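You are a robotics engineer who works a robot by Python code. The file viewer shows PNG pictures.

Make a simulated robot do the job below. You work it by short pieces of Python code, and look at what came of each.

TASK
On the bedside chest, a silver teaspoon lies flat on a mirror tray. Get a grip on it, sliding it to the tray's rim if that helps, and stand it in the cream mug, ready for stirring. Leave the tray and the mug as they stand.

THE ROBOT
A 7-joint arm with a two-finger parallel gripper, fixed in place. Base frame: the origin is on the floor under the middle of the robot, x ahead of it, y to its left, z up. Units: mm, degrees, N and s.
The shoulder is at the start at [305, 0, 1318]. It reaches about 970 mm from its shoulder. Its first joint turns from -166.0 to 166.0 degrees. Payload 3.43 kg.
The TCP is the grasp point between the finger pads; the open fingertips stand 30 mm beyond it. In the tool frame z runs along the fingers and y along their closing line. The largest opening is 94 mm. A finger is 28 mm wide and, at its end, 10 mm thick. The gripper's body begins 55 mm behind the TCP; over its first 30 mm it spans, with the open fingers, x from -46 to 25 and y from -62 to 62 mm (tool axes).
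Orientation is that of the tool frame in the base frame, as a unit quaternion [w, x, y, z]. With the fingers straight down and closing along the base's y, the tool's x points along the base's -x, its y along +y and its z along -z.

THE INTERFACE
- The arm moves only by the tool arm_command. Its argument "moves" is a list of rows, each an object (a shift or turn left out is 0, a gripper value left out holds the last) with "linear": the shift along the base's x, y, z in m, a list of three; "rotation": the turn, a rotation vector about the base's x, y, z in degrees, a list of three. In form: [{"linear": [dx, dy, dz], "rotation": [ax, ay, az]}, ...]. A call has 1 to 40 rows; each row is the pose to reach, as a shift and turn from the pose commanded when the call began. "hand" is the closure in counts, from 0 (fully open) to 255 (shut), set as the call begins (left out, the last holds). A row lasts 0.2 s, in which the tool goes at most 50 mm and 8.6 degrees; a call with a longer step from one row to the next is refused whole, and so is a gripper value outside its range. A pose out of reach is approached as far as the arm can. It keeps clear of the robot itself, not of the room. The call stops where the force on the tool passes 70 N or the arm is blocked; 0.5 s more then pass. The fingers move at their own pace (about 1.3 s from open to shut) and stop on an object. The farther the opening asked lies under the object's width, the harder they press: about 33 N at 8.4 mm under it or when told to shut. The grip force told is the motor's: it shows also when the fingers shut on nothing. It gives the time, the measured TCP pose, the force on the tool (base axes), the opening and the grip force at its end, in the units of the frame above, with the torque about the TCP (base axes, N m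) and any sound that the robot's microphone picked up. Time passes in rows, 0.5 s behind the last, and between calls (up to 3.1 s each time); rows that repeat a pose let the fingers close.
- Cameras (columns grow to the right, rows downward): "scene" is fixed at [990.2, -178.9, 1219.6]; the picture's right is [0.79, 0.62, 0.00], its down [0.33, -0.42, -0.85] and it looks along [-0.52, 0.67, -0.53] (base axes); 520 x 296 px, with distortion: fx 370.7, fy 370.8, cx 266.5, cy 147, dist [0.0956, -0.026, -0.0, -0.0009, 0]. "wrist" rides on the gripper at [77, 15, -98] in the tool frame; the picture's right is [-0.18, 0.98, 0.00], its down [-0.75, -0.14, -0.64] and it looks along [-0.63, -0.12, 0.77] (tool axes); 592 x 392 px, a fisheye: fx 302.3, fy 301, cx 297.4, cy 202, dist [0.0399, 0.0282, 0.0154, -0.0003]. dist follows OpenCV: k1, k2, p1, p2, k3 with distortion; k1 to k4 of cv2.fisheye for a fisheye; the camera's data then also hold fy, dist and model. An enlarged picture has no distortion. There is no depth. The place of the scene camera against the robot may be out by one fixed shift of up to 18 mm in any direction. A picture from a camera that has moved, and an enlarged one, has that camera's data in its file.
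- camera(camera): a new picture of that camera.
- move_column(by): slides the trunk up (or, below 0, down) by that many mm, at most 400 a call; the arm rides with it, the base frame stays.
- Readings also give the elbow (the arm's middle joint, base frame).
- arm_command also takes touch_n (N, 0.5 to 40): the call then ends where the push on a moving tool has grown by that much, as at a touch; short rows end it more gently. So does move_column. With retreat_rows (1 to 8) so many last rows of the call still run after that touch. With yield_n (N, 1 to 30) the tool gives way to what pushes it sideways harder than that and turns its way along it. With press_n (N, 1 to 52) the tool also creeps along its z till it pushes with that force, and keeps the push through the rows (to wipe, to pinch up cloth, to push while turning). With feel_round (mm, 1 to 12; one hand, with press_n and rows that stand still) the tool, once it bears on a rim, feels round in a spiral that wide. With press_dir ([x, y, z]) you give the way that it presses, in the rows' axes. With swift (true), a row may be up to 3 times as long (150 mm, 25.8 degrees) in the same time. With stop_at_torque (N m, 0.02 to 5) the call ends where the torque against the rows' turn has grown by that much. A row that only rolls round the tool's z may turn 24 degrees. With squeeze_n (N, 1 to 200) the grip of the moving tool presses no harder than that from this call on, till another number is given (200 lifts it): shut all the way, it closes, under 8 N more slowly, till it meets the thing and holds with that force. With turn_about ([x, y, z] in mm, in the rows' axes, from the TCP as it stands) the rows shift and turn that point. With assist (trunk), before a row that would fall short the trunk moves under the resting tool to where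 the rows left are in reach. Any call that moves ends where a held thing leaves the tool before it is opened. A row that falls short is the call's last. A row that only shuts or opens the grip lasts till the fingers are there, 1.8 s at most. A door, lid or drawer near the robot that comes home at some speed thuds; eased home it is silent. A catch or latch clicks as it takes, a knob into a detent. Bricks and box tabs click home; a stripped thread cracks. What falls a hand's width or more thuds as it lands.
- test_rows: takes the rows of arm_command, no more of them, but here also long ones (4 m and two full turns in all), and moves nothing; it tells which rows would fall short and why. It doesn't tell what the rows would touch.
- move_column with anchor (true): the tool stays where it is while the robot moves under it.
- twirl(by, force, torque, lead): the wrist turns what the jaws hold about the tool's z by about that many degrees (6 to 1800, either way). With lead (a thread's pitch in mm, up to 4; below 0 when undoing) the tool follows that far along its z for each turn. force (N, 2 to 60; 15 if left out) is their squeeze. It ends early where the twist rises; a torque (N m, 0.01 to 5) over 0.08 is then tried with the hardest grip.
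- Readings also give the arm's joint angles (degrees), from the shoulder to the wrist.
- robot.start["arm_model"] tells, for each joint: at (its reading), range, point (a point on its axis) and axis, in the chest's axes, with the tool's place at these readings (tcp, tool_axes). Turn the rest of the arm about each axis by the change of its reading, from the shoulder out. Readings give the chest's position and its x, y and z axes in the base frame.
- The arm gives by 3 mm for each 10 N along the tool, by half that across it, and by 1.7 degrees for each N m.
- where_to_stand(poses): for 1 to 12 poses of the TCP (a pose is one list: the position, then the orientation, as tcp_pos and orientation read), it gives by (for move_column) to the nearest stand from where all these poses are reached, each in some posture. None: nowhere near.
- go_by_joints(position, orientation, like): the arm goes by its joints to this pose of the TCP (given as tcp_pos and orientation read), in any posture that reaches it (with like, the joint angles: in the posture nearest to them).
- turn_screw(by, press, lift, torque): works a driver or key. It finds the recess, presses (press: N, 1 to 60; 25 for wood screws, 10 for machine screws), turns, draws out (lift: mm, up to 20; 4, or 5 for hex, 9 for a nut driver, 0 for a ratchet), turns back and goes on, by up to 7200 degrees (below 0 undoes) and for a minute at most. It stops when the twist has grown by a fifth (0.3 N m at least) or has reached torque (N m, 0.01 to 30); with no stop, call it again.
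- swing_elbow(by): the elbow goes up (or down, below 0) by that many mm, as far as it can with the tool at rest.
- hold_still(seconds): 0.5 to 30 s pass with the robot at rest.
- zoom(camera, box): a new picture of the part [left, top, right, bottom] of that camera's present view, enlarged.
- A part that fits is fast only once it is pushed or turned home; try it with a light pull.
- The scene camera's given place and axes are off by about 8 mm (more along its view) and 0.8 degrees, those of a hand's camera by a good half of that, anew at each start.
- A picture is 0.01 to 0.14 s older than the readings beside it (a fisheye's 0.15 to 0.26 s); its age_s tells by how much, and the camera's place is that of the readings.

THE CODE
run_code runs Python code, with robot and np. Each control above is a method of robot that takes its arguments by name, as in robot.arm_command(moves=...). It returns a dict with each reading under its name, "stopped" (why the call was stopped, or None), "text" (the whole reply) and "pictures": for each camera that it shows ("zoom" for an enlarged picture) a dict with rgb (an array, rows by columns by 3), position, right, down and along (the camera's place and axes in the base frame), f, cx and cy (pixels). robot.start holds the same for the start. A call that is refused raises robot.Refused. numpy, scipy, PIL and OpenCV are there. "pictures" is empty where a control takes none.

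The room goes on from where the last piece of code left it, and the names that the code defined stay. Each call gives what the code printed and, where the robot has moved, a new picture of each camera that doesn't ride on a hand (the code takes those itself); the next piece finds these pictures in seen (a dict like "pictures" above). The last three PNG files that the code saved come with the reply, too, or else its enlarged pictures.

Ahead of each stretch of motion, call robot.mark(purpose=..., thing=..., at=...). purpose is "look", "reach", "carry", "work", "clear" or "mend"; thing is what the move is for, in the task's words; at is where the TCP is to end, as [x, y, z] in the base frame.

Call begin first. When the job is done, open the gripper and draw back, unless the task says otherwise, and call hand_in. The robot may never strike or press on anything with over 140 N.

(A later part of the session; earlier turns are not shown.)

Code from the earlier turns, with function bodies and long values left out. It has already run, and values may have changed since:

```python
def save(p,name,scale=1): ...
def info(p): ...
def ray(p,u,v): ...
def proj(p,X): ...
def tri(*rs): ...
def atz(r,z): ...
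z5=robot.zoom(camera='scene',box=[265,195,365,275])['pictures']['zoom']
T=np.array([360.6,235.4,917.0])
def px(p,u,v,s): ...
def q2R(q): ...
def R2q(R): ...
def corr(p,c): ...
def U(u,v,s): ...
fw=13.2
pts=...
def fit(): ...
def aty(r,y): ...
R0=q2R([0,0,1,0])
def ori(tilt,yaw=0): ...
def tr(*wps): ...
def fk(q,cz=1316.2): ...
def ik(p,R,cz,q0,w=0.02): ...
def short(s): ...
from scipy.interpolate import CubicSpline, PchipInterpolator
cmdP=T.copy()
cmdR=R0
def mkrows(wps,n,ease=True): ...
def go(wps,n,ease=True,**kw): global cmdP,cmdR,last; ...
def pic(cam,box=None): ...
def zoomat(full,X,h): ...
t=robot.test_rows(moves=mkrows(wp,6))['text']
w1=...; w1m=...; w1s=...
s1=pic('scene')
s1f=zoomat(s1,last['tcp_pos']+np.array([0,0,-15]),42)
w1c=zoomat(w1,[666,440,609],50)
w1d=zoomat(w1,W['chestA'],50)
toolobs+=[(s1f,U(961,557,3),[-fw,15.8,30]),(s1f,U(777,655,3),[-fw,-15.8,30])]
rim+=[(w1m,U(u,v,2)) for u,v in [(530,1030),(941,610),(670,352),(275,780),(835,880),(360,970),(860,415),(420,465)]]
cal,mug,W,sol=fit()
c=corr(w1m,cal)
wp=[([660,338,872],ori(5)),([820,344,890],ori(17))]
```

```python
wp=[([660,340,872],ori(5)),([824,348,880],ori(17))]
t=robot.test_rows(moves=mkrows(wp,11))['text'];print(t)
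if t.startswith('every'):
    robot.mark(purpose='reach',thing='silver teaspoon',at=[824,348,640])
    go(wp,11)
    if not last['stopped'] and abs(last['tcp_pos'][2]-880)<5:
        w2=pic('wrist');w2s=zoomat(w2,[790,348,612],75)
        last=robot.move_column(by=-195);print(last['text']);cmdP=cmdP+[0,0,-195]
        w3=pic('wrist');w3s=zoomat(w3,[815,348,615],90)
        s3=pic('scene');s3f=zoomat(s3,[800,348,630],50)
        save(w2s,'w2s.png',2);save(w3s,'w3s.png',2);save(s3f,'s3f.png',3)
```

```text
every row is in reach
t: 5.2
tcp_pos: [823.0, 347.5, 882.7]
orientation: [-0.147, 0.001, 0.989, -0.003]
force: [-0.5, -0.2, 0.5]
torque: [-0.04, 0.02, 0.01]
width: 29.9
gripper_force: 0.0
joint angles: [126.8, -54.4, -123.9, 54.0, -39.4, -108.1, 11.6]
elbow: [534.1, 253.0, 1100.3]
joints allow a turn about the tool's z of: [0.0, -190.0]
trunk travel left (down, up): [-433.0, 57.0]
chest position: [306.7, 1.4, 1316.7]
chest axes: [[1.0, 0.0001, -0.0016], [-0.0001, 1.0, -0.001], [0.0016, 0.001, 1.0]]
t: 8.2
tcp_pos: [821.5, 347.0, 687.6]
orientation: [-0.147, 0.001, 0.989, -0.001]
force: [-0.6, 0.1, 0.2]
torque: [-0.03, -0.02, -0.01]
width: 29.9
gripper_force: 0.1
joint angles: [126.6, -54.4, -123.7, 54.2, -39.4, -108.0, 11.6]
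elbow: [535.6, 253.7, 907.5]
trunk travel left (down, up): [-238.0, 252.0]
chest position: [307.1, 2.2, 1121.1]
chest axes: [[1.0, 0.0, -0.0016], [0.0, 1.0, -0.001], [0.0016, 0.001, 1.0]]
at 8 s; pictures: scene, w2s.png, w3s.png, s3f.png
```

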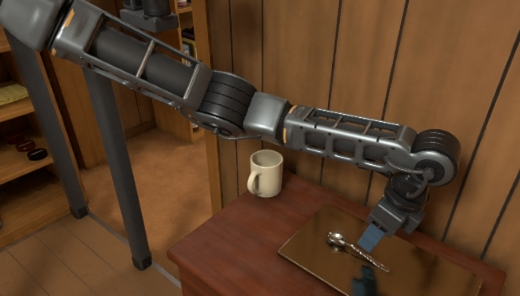

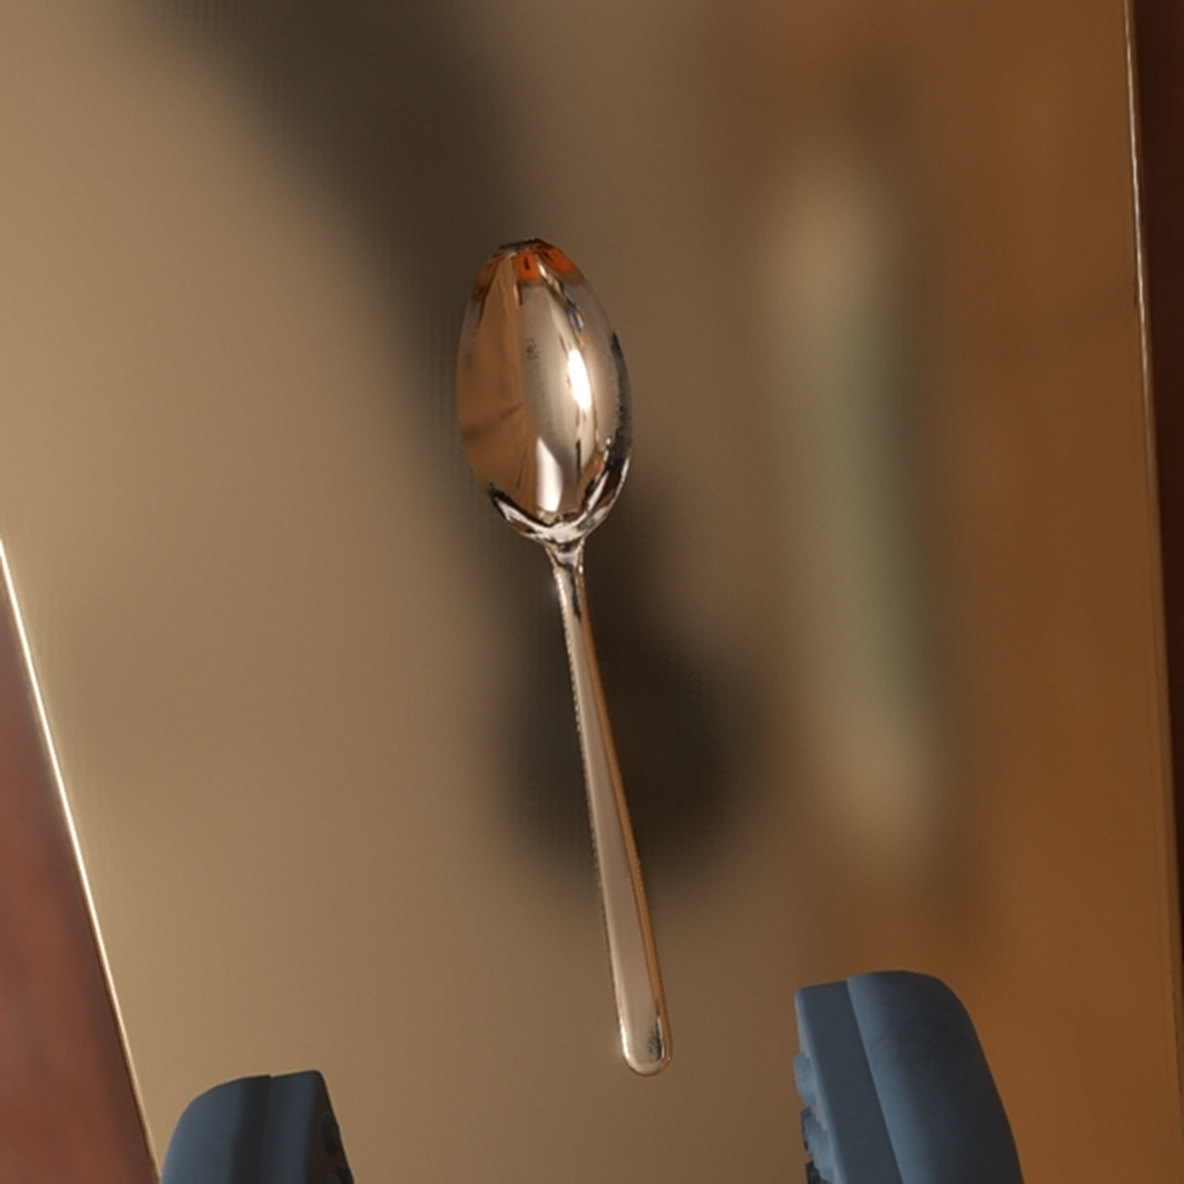

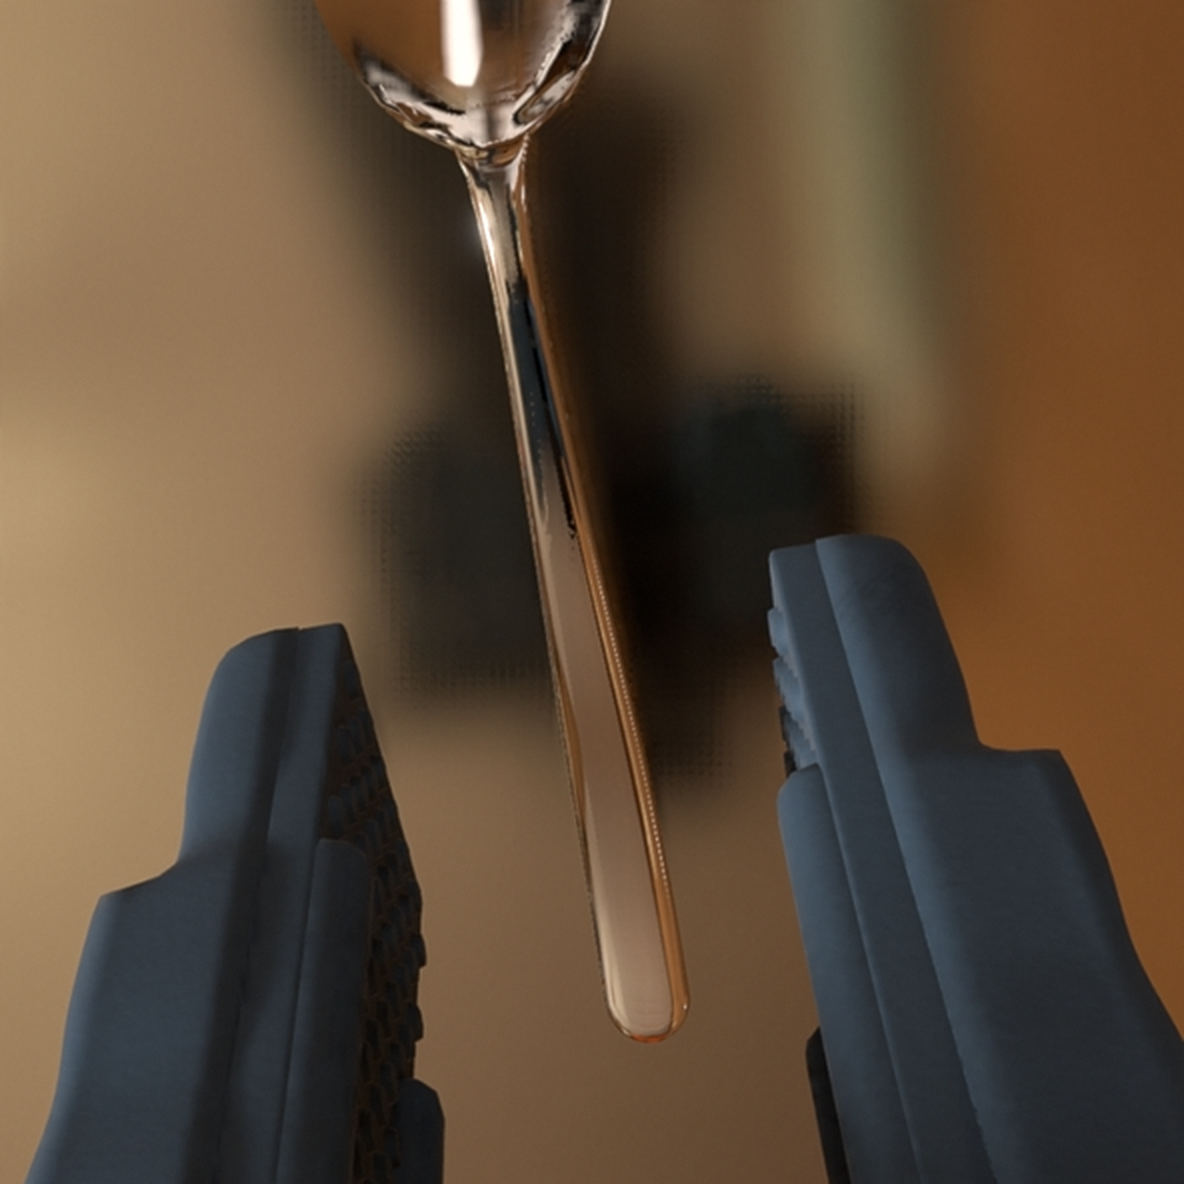

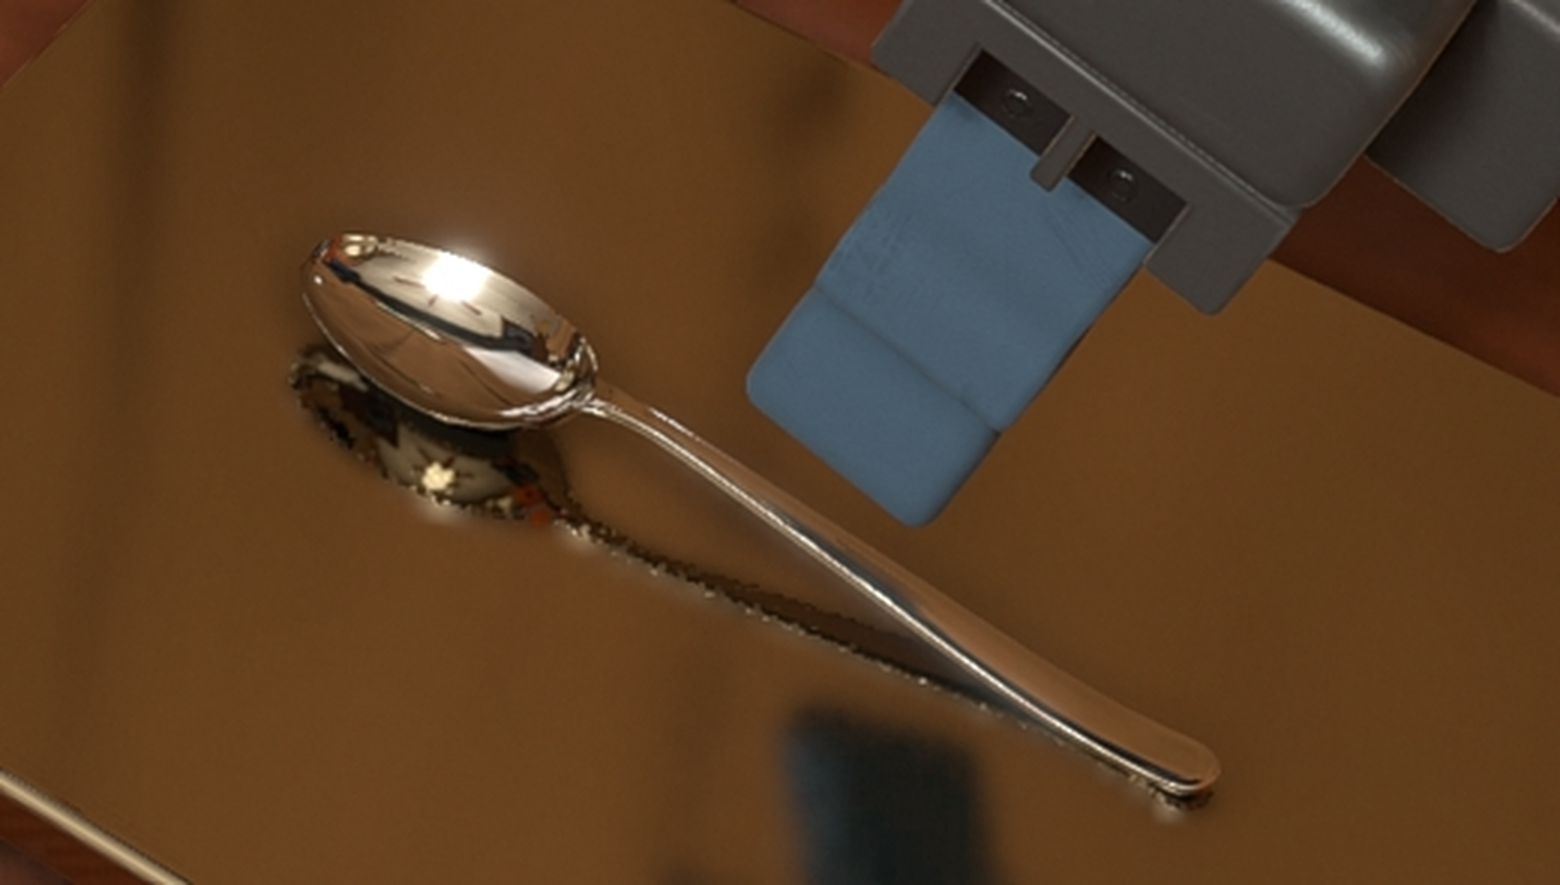

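```python
toolobs+=[(w3s,U(770,551,2),[fw,15.8,30]),(w3s,U(342,623,2),[fw,-15.8,30]),(w3s,U(421,895,2),[-fw,-15.8,30])]
pts['hend']+=[(w2s,U(650,1076,2),1.5),(w3s,U(651,1043,2),2)]
pts['neck']+=[(w2s,U(566,553,2),3),(w3s,U(493,160,2),4)]
pts['tip']+=[(w2s,U(519,241,2),2)]
cal,mug,W,sol=fit()
c=corr(w3s,cal)
print(atz(ray(c,*U(651,1043,2)),W['hend'][2]),atz(ray(c,*U(493,160,2)),W['neck'][2]))
for (a,b,v,z) in [(486,534,250,619),(520,580,470,615),(556,637,700,611),(590,680,930,608)]:
    print(atz(ray(c,*U(a,v,2)),z),atz(ray(c,*U(b,v,2)),z))
print(atz(ray(c,*U(770,551,2)),last['tcp_pos'][2]-24.8),atz(ray(c,*U(342,623,2)),last['tcp_pos'][2]-24.8))
print(proj(corr(s3f,cal),s3f['T']+s3f['R'].apply([[-14,-24,30],[14,-24,30]]))*3+1)
```

```text
cost 31.215472075870128 cal [-16.47   9.99   4.28  -0.57  -0.09  -0.33  -6.34  -6.88   6.44   0.62   0.22   0.15] 
mug [511.6 405.7 690.6  40.3] [0.5 0.6 0.9 0.3]
hend [866.3 346.8 606.3] [0.6 0.4 1.3]
neck [771.7 346.6 619.5] [0.5 0.6 1.3]
tip [725.2 347.  615.2] [0.7 0.7 1.2]
trayA [666.2 249.1 605.4] [0.6 0.6 0.9]
chestA [477.4 116.1 594.2] [1.  1.6 2.7]
trayB [667.2 447.5 603.8] [0.9 0.7 1.4]
[866.3 346.5 606.3] [770.7 346.4 619.5]
[778.  344.4 619. ] [778.8 348.7 619. ]
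[798.5 343.7 615. ] [799.5 349.4 615. ]
[822.9 343.  611. ] [824.3 351.3 611. ]
[850.5 342.  608. ] [852.1 351.9 608. ]
[800.1 363.9 662.8] [800.1 332.2 662.8]
[[915.09238754 503.80262718]
 [736.34880759 363.19377564]]
at 8 s; pictures: none, as the robot has not moved
```

```python
robot.mark(purpose='reach',thing='silver teaspoon',at=[823,347,638])
zs=[-5,-10,-15,-20,-25,-30,-34,-38,-41,-43.5]+list(np.arange(-45,-56.1,-1.0))
rows=[{'linear':[0.0005*min(1,-z/30),-0.0005*min(1,-z/30),z/1000]} for z in zs]
rows.append({'linear':[0.0005,-0.0005,(zs[-1]+1.2)/1000]})
last=robot.arm_command(moves=rows,touch_n=2.5,retreat_rows=1,hand=195);print(last['text'])
cmdP=np.array(last['tcp_pos'])
w4=pic('wrist');w4s=zoomat(w4,[812,347,612],90)
s4=pic('scene');s4f=zoomat(s4,[800,348,620],45)
save(w4s,'w4s.png',2);save(s4f,'s4f.png',3)
```

```text
t: 11.4
tcp_pos: [822.1, 346.8, 646.0]
orientation: [-0.147, 0.002, 0.989, -0.002]
force: [-0.1, 0.5, -1.1]
torque: [0.02, -0.02, 0.03]
width: 22.5
gripper_force: 0.0
joint angles: [128.1, -54.8, -119.3, 47.3, -42.5, -101.0, 12.1]
elbow: [540.4, 248.9, 907.5]
joints allow a turn about the tool's z of: [20.0, -190.0]
a touch in row 12; it went on from row 23
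trunk travel left (down, up): [-238.0, 252.0]
chest position: [307.1, 2.2, 1121.2]
chest axes: [[1.0, 0.0, -0.0016], [0.0, 1.0, -0.0009], [0.0016, 0.0009, 1.0]]
at 11 s; pictures: scene, w4s.png, s4f.png
```

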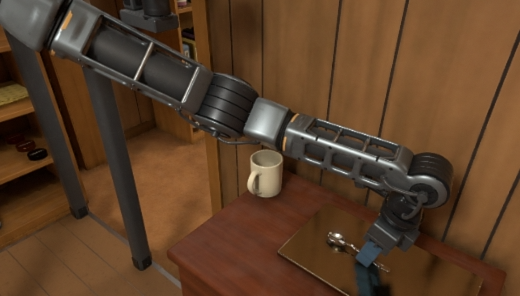

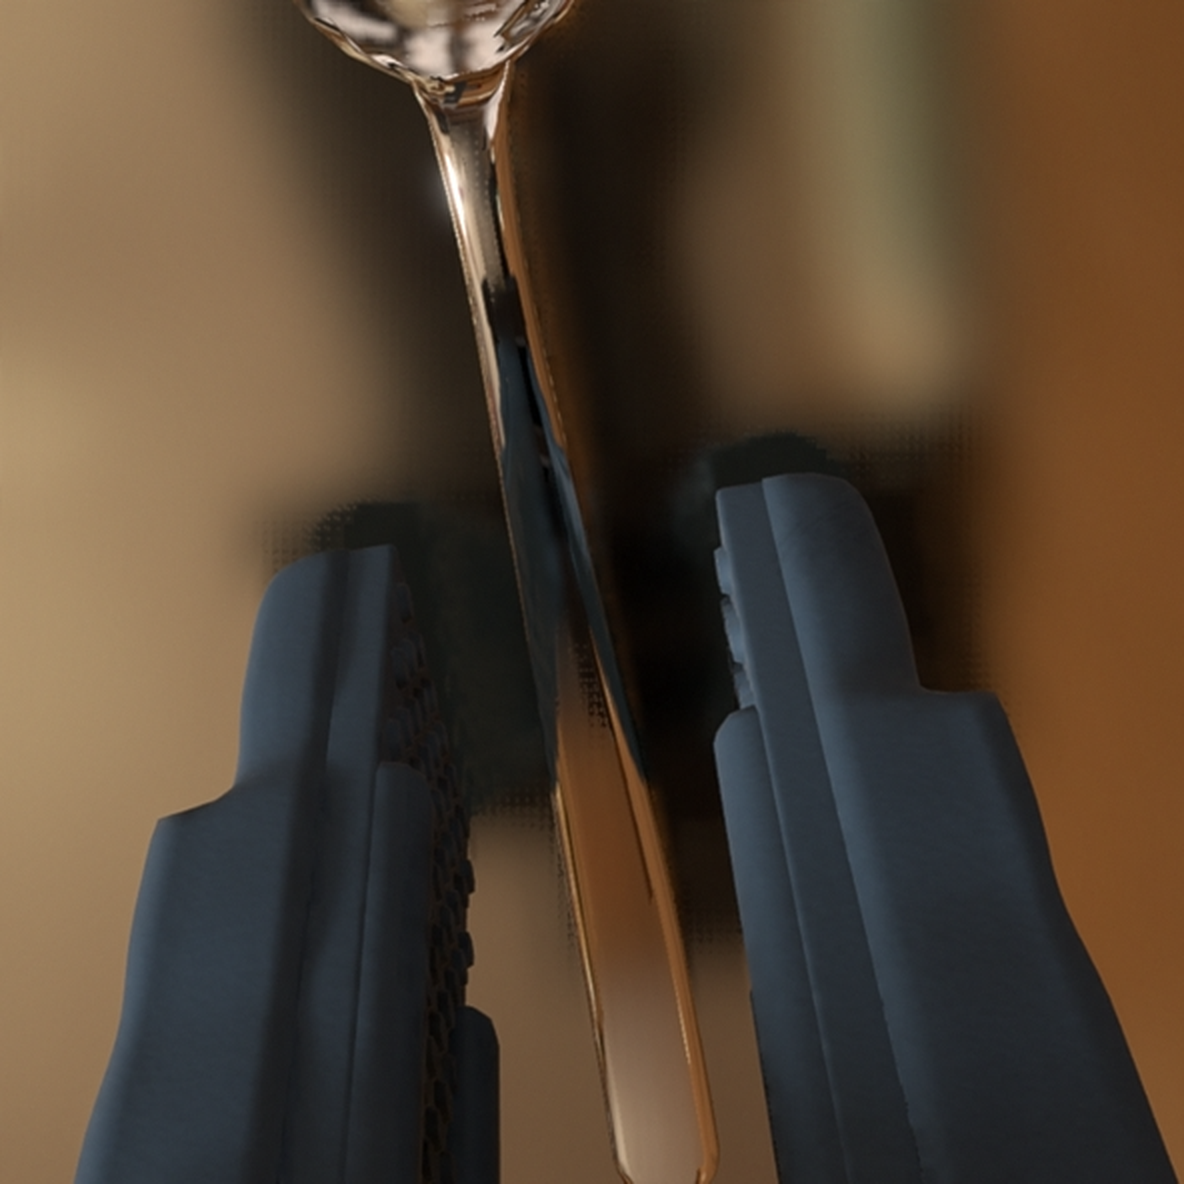

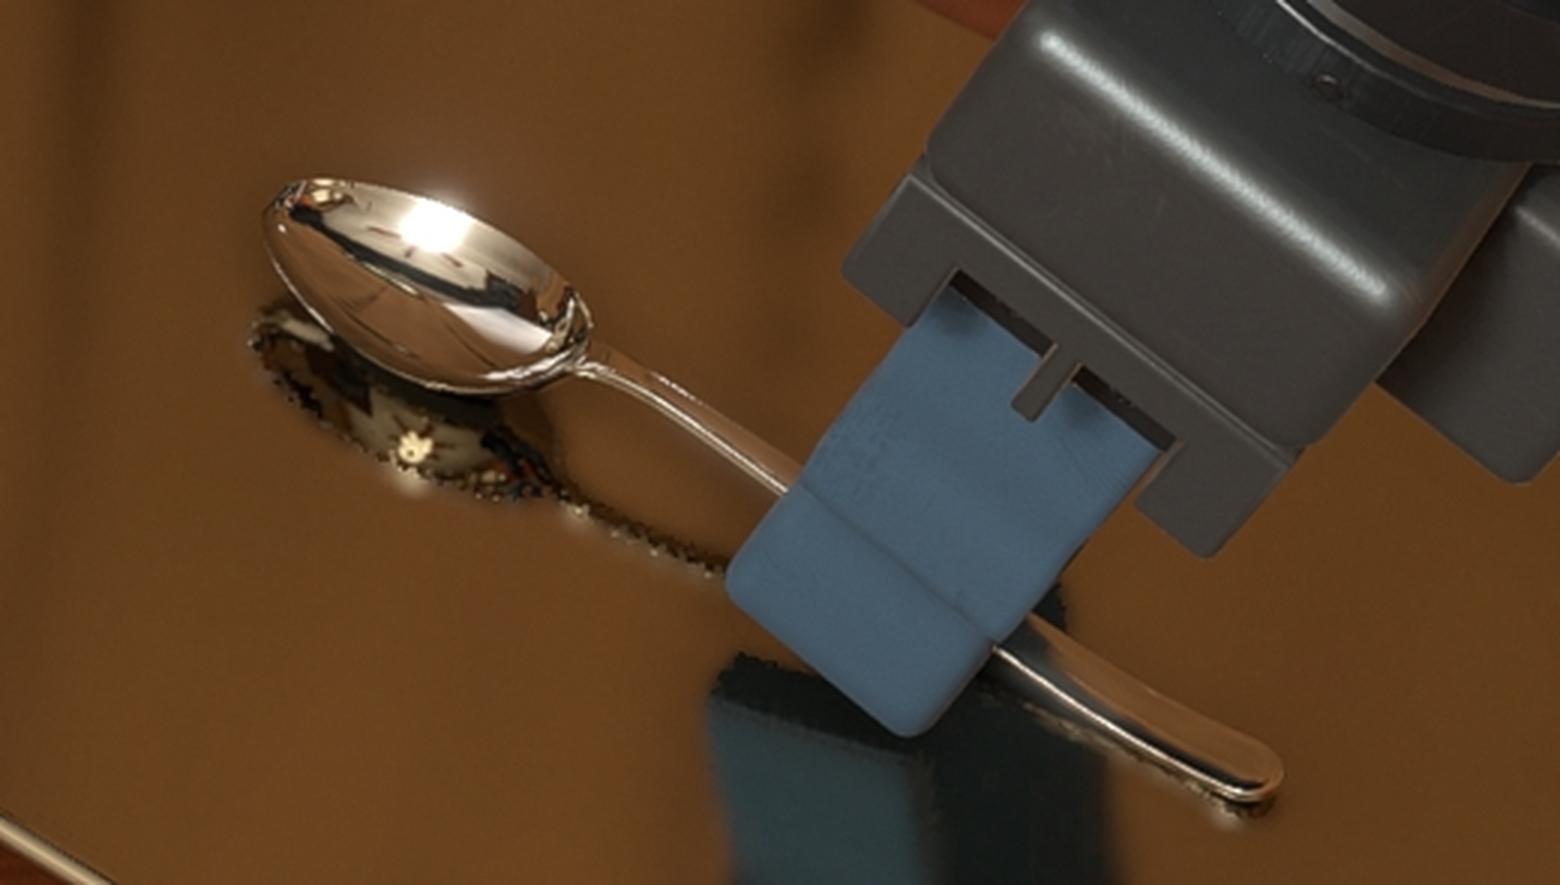

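```python
c=corr(w4s,cal);c3=corr(w3s,cal);c2=corr(w2s,cal)
print(tri(ray(c,*U(463,95,2)),ray(c3,*U(493,160,2))),tri(ray(c2,*U(566,553,2)),ray(c3,*U(493,160,2))),tri(ray(c2,*U(650,1076,2)),ray(c3,*U(651,1043,2))))
print(proj(c,[W['neck'],W['hend']])*2)
s4g=zoomat(s4,[822,335,608],20)
a=np.asarray(s4g['rgb']).astype(float);a=255*(a/255)**0.55
save({'rgb':a},'s4g.png',3);save(w4,'w4.png',2)
```

```text
(array([771.9, 350.5, 688.9]), [0.8, 0.8]) (array([771.7, 347.3, 638.1]), [1.0, 1.0]) (array([867.6, 346.5, 603.9]), [0.1, 0.1])
[[ 478.37810186   82.46278528]
 [ 676.16271945 1158.91143238]]
at 11 s; pictures: s4g.png, w4.png
```

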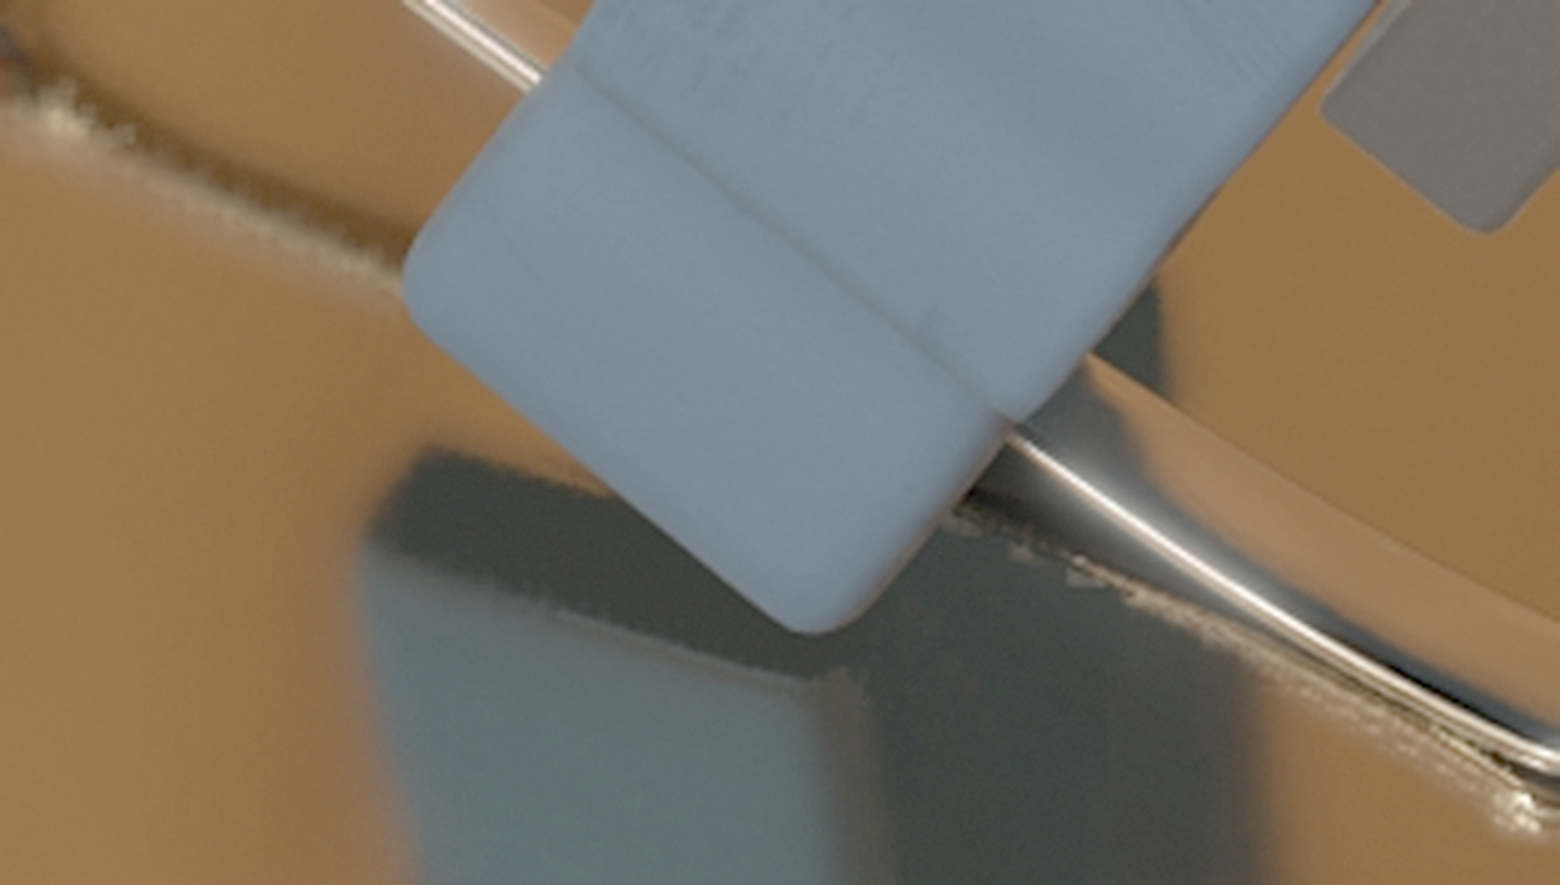

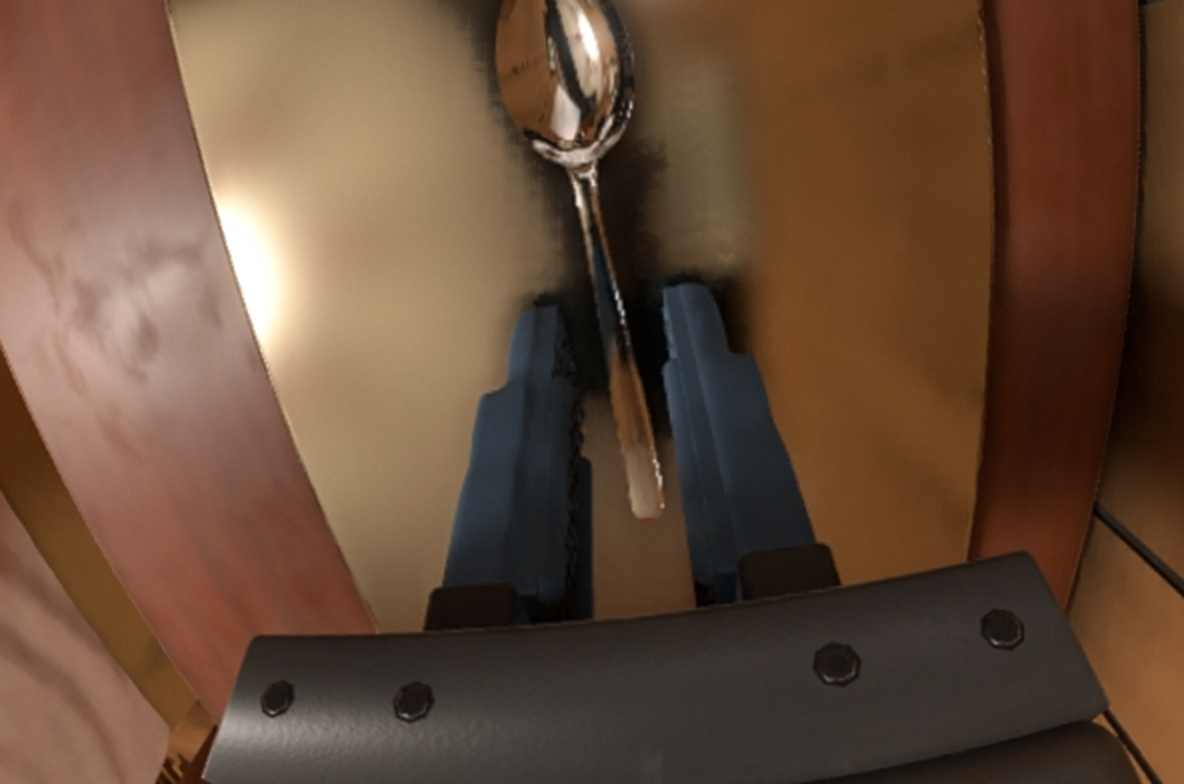

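```python
robot.mark(purpose='reach',thing='silver teaspoon',at=[818,346.5,645])
d=np.array([-0.004,-0.0003,-0.0009])
rows=[{'linear':list(d*k)} for k in (0.6,1,1,1,1,1,1)]
last=robot.arm_command(moves=rows,hand=255,squeeze_n=25);print(last['text'])
cmdP=np.array(last['tcp_pos'])
w5=pic('wrist');w5s=zoomat(w5,[808,347,612],100)
s5=pic('scene');s5f=zoomat(s5,[800,348,620],45)
save(w5s,'w5s.png',2);save(s5f,'s5f.png',3)
```

```text
t: 12.9
tcp_pos: [819.3, 346.3, 644.4]
orientation: [-0.146, 0.001, 0.989, -0.001]
force: [0.0, -0.3, 0.6]
mean force: [-0.13, 0.08, 0.13]
torque: [0.03, -0.01, 0.0]
width: 6.1
gripper_force: 31.3
joint angles: [127.0, -54.2, -118.9, 49.2, -42.2, -101.5, 11.6]
elbow: [534.2, 250.6, 898.5]
joints allow a turn about the tool's z of: [20.0, -190.0]
trunk travel left (down, up): [-238.0, 252.0]
chest position: [307.1, 2.2, 1121.2]
chest axes: [[1.0, 0.0, -0.0016], [0.0, 1.0, -0.001], [0.0016, 0.001, 1.0]]
at 13 s; pictures: scene, w5s.png, s5f.png
```

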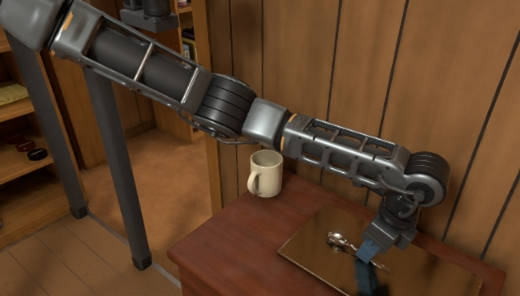

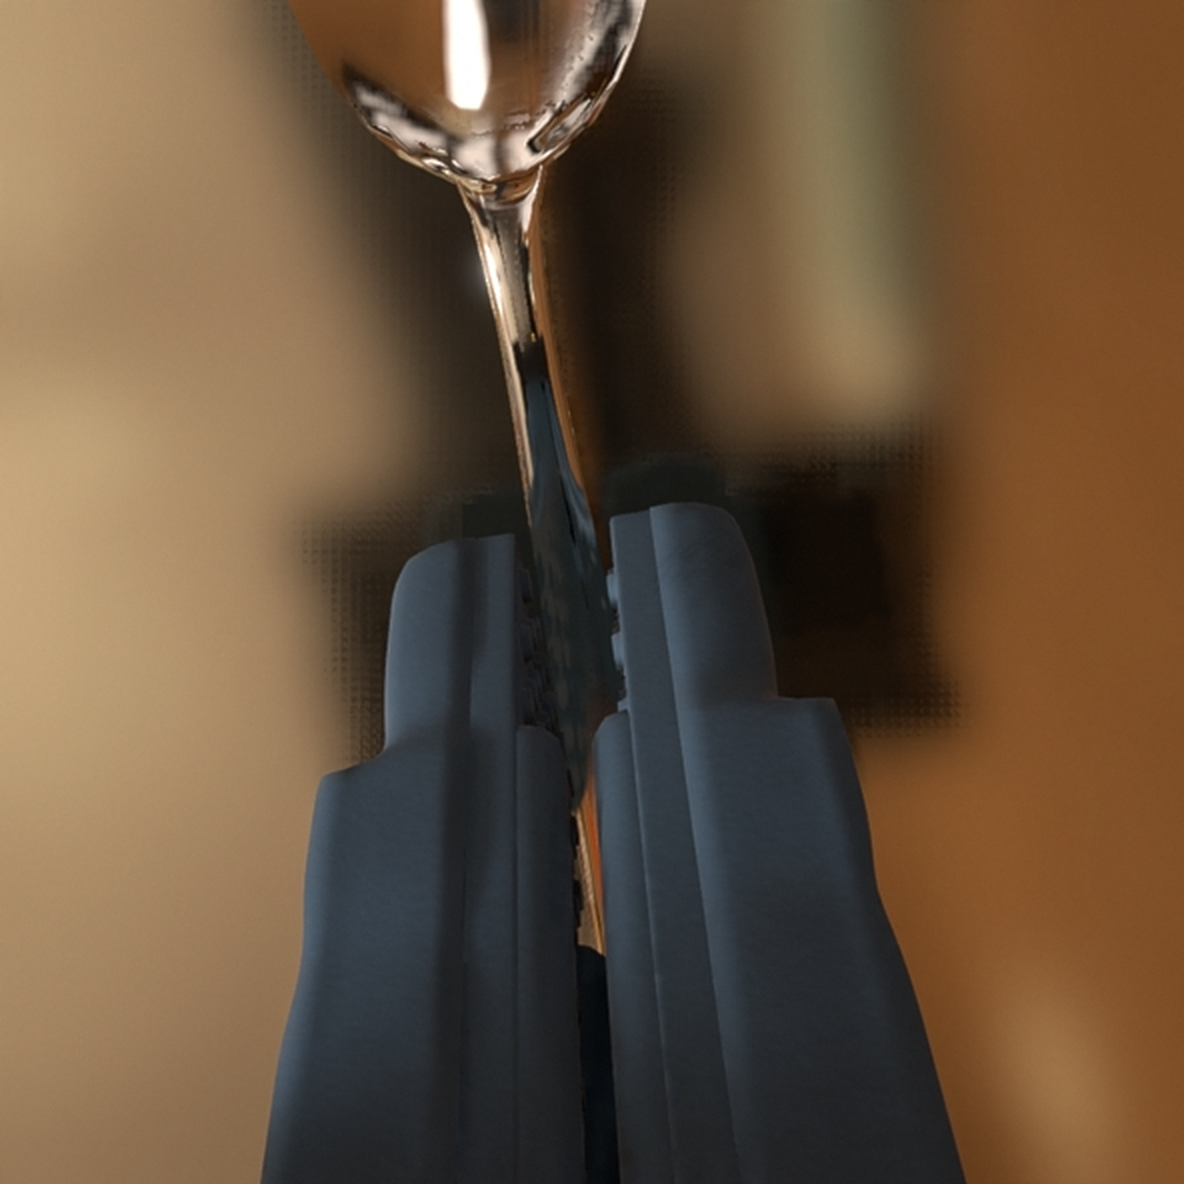

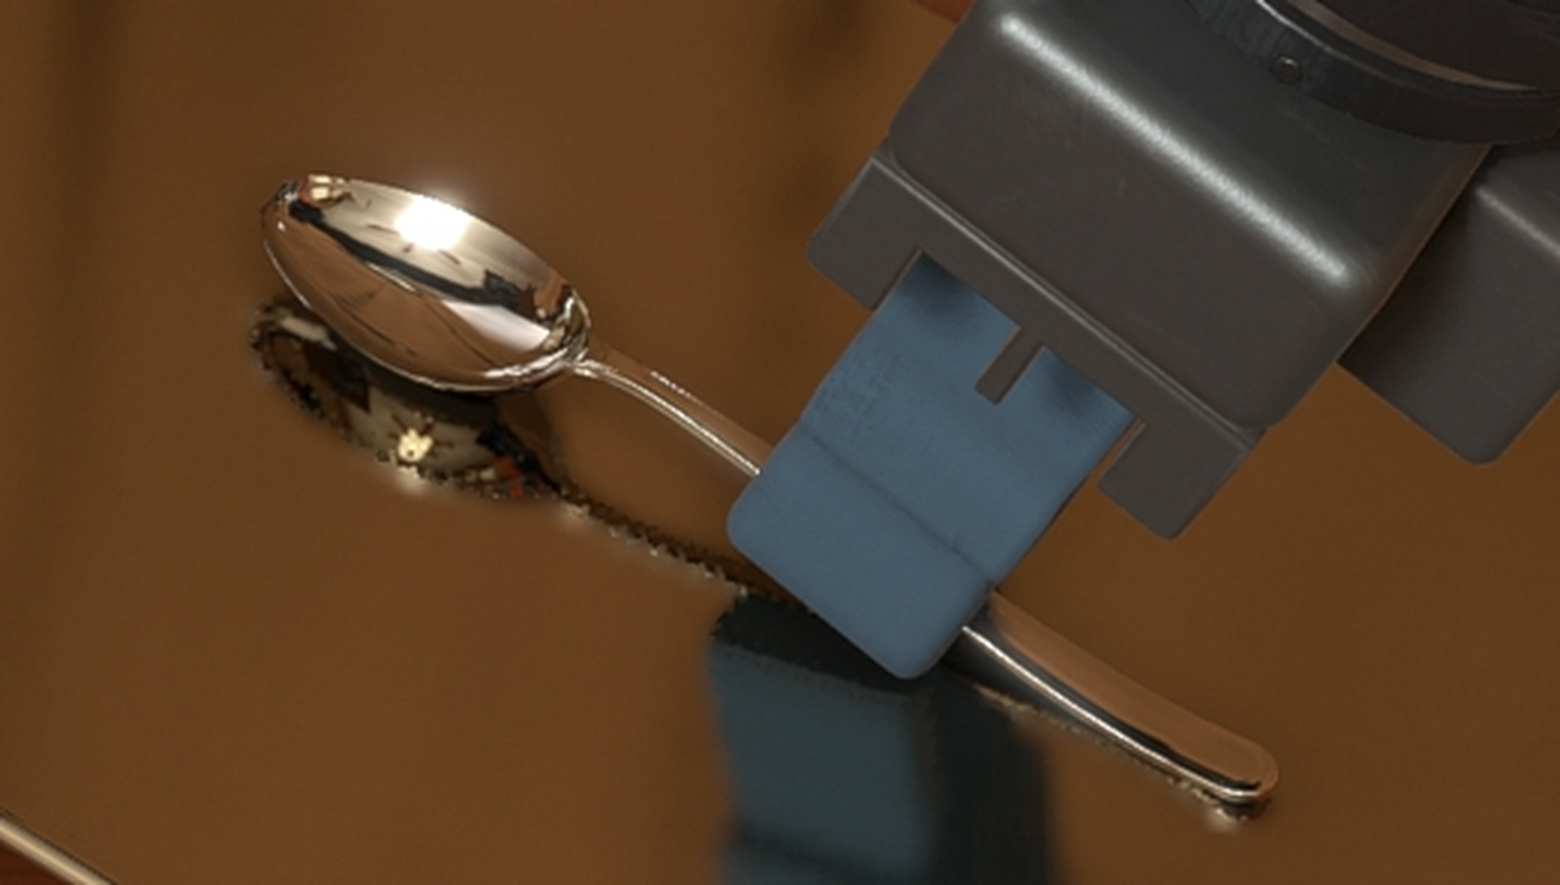

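```python
Tg=np.array(last['tcp_pos']);Rg=q2R(last['orientation'])
SP={k:Rg.inv().apply(np.array(v)-Tg) for k,v in dict(tip=[726.5,346.3,620.8],bowl=[749,346.3,611.3],neck=[772.5,346.3,624],hend=[866.3,346.3,613]).items()}
print({k:v.round(1) for k,v in SP.items()})
robot.mark(purpose='carry',thing='silver teaspoon',at=[508,403,695])
go([([816,346.5,665],ori(17)),([803,348,695],ori(14))],5)
w6=pic('wrist');w6s=zoomat(w6,w6['T']+w6['R'].apply(Rg.inv().apply(np.array([808,347,612])-Tg)),100)
s6=pic('scene');s6f=zoomat(s6,[785,348,660],50)
save(w6s,'w6s.png',2);save(s6f,'s6f.png',3)
print(proj(corr(s6f,cal),[s6f['T']+s6f['R'].apply(SP[k]) for k in SP])*3+1)
```

```text
{'tip': array([82. , -0.1, 49.4]), 'bowl': array([57.7, -0. , 52. ]), 'neck': array([38.9, -0. , 33.1]), 'hend': array([-54.1,   0.2,  16.5])}
t: 14.5
tcp_pos: [803.0, 348.8, 696.7]
orientation: [-0.124, 0.0, 0.992, -0.001]
force: [-0.3, 0.2, 0.0]
torque: [0.0, -0.02, -0.01]
width: 6.1
gripper_force: 31.3
joint angles: [120.2, -52.9, -119.6, 63.9, -42.0, -109.1, 8.7]
elbow: [501.1, 269.6, 896.9]
joints allow a turn about the tool's z of: [0.0, -190.0]
trunk travel left (down, up): [-238.0, 252.0]
chest position: [307.0, 2.2, 1121.2]
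chest axes: [[1.0, 0.0, -0.0015], [0.0, 1.0, -0.001], [0.0015, 0.001, 1.0]]
[[ 334.26548815  171.31666067]
 [ 469.23408527  285.09690616]
 [ 625.19445917  284.36064945]
 [1267.62562187  639.87706834]]
at 15 s; pictures: scene, w6s.png, s6f.png
```

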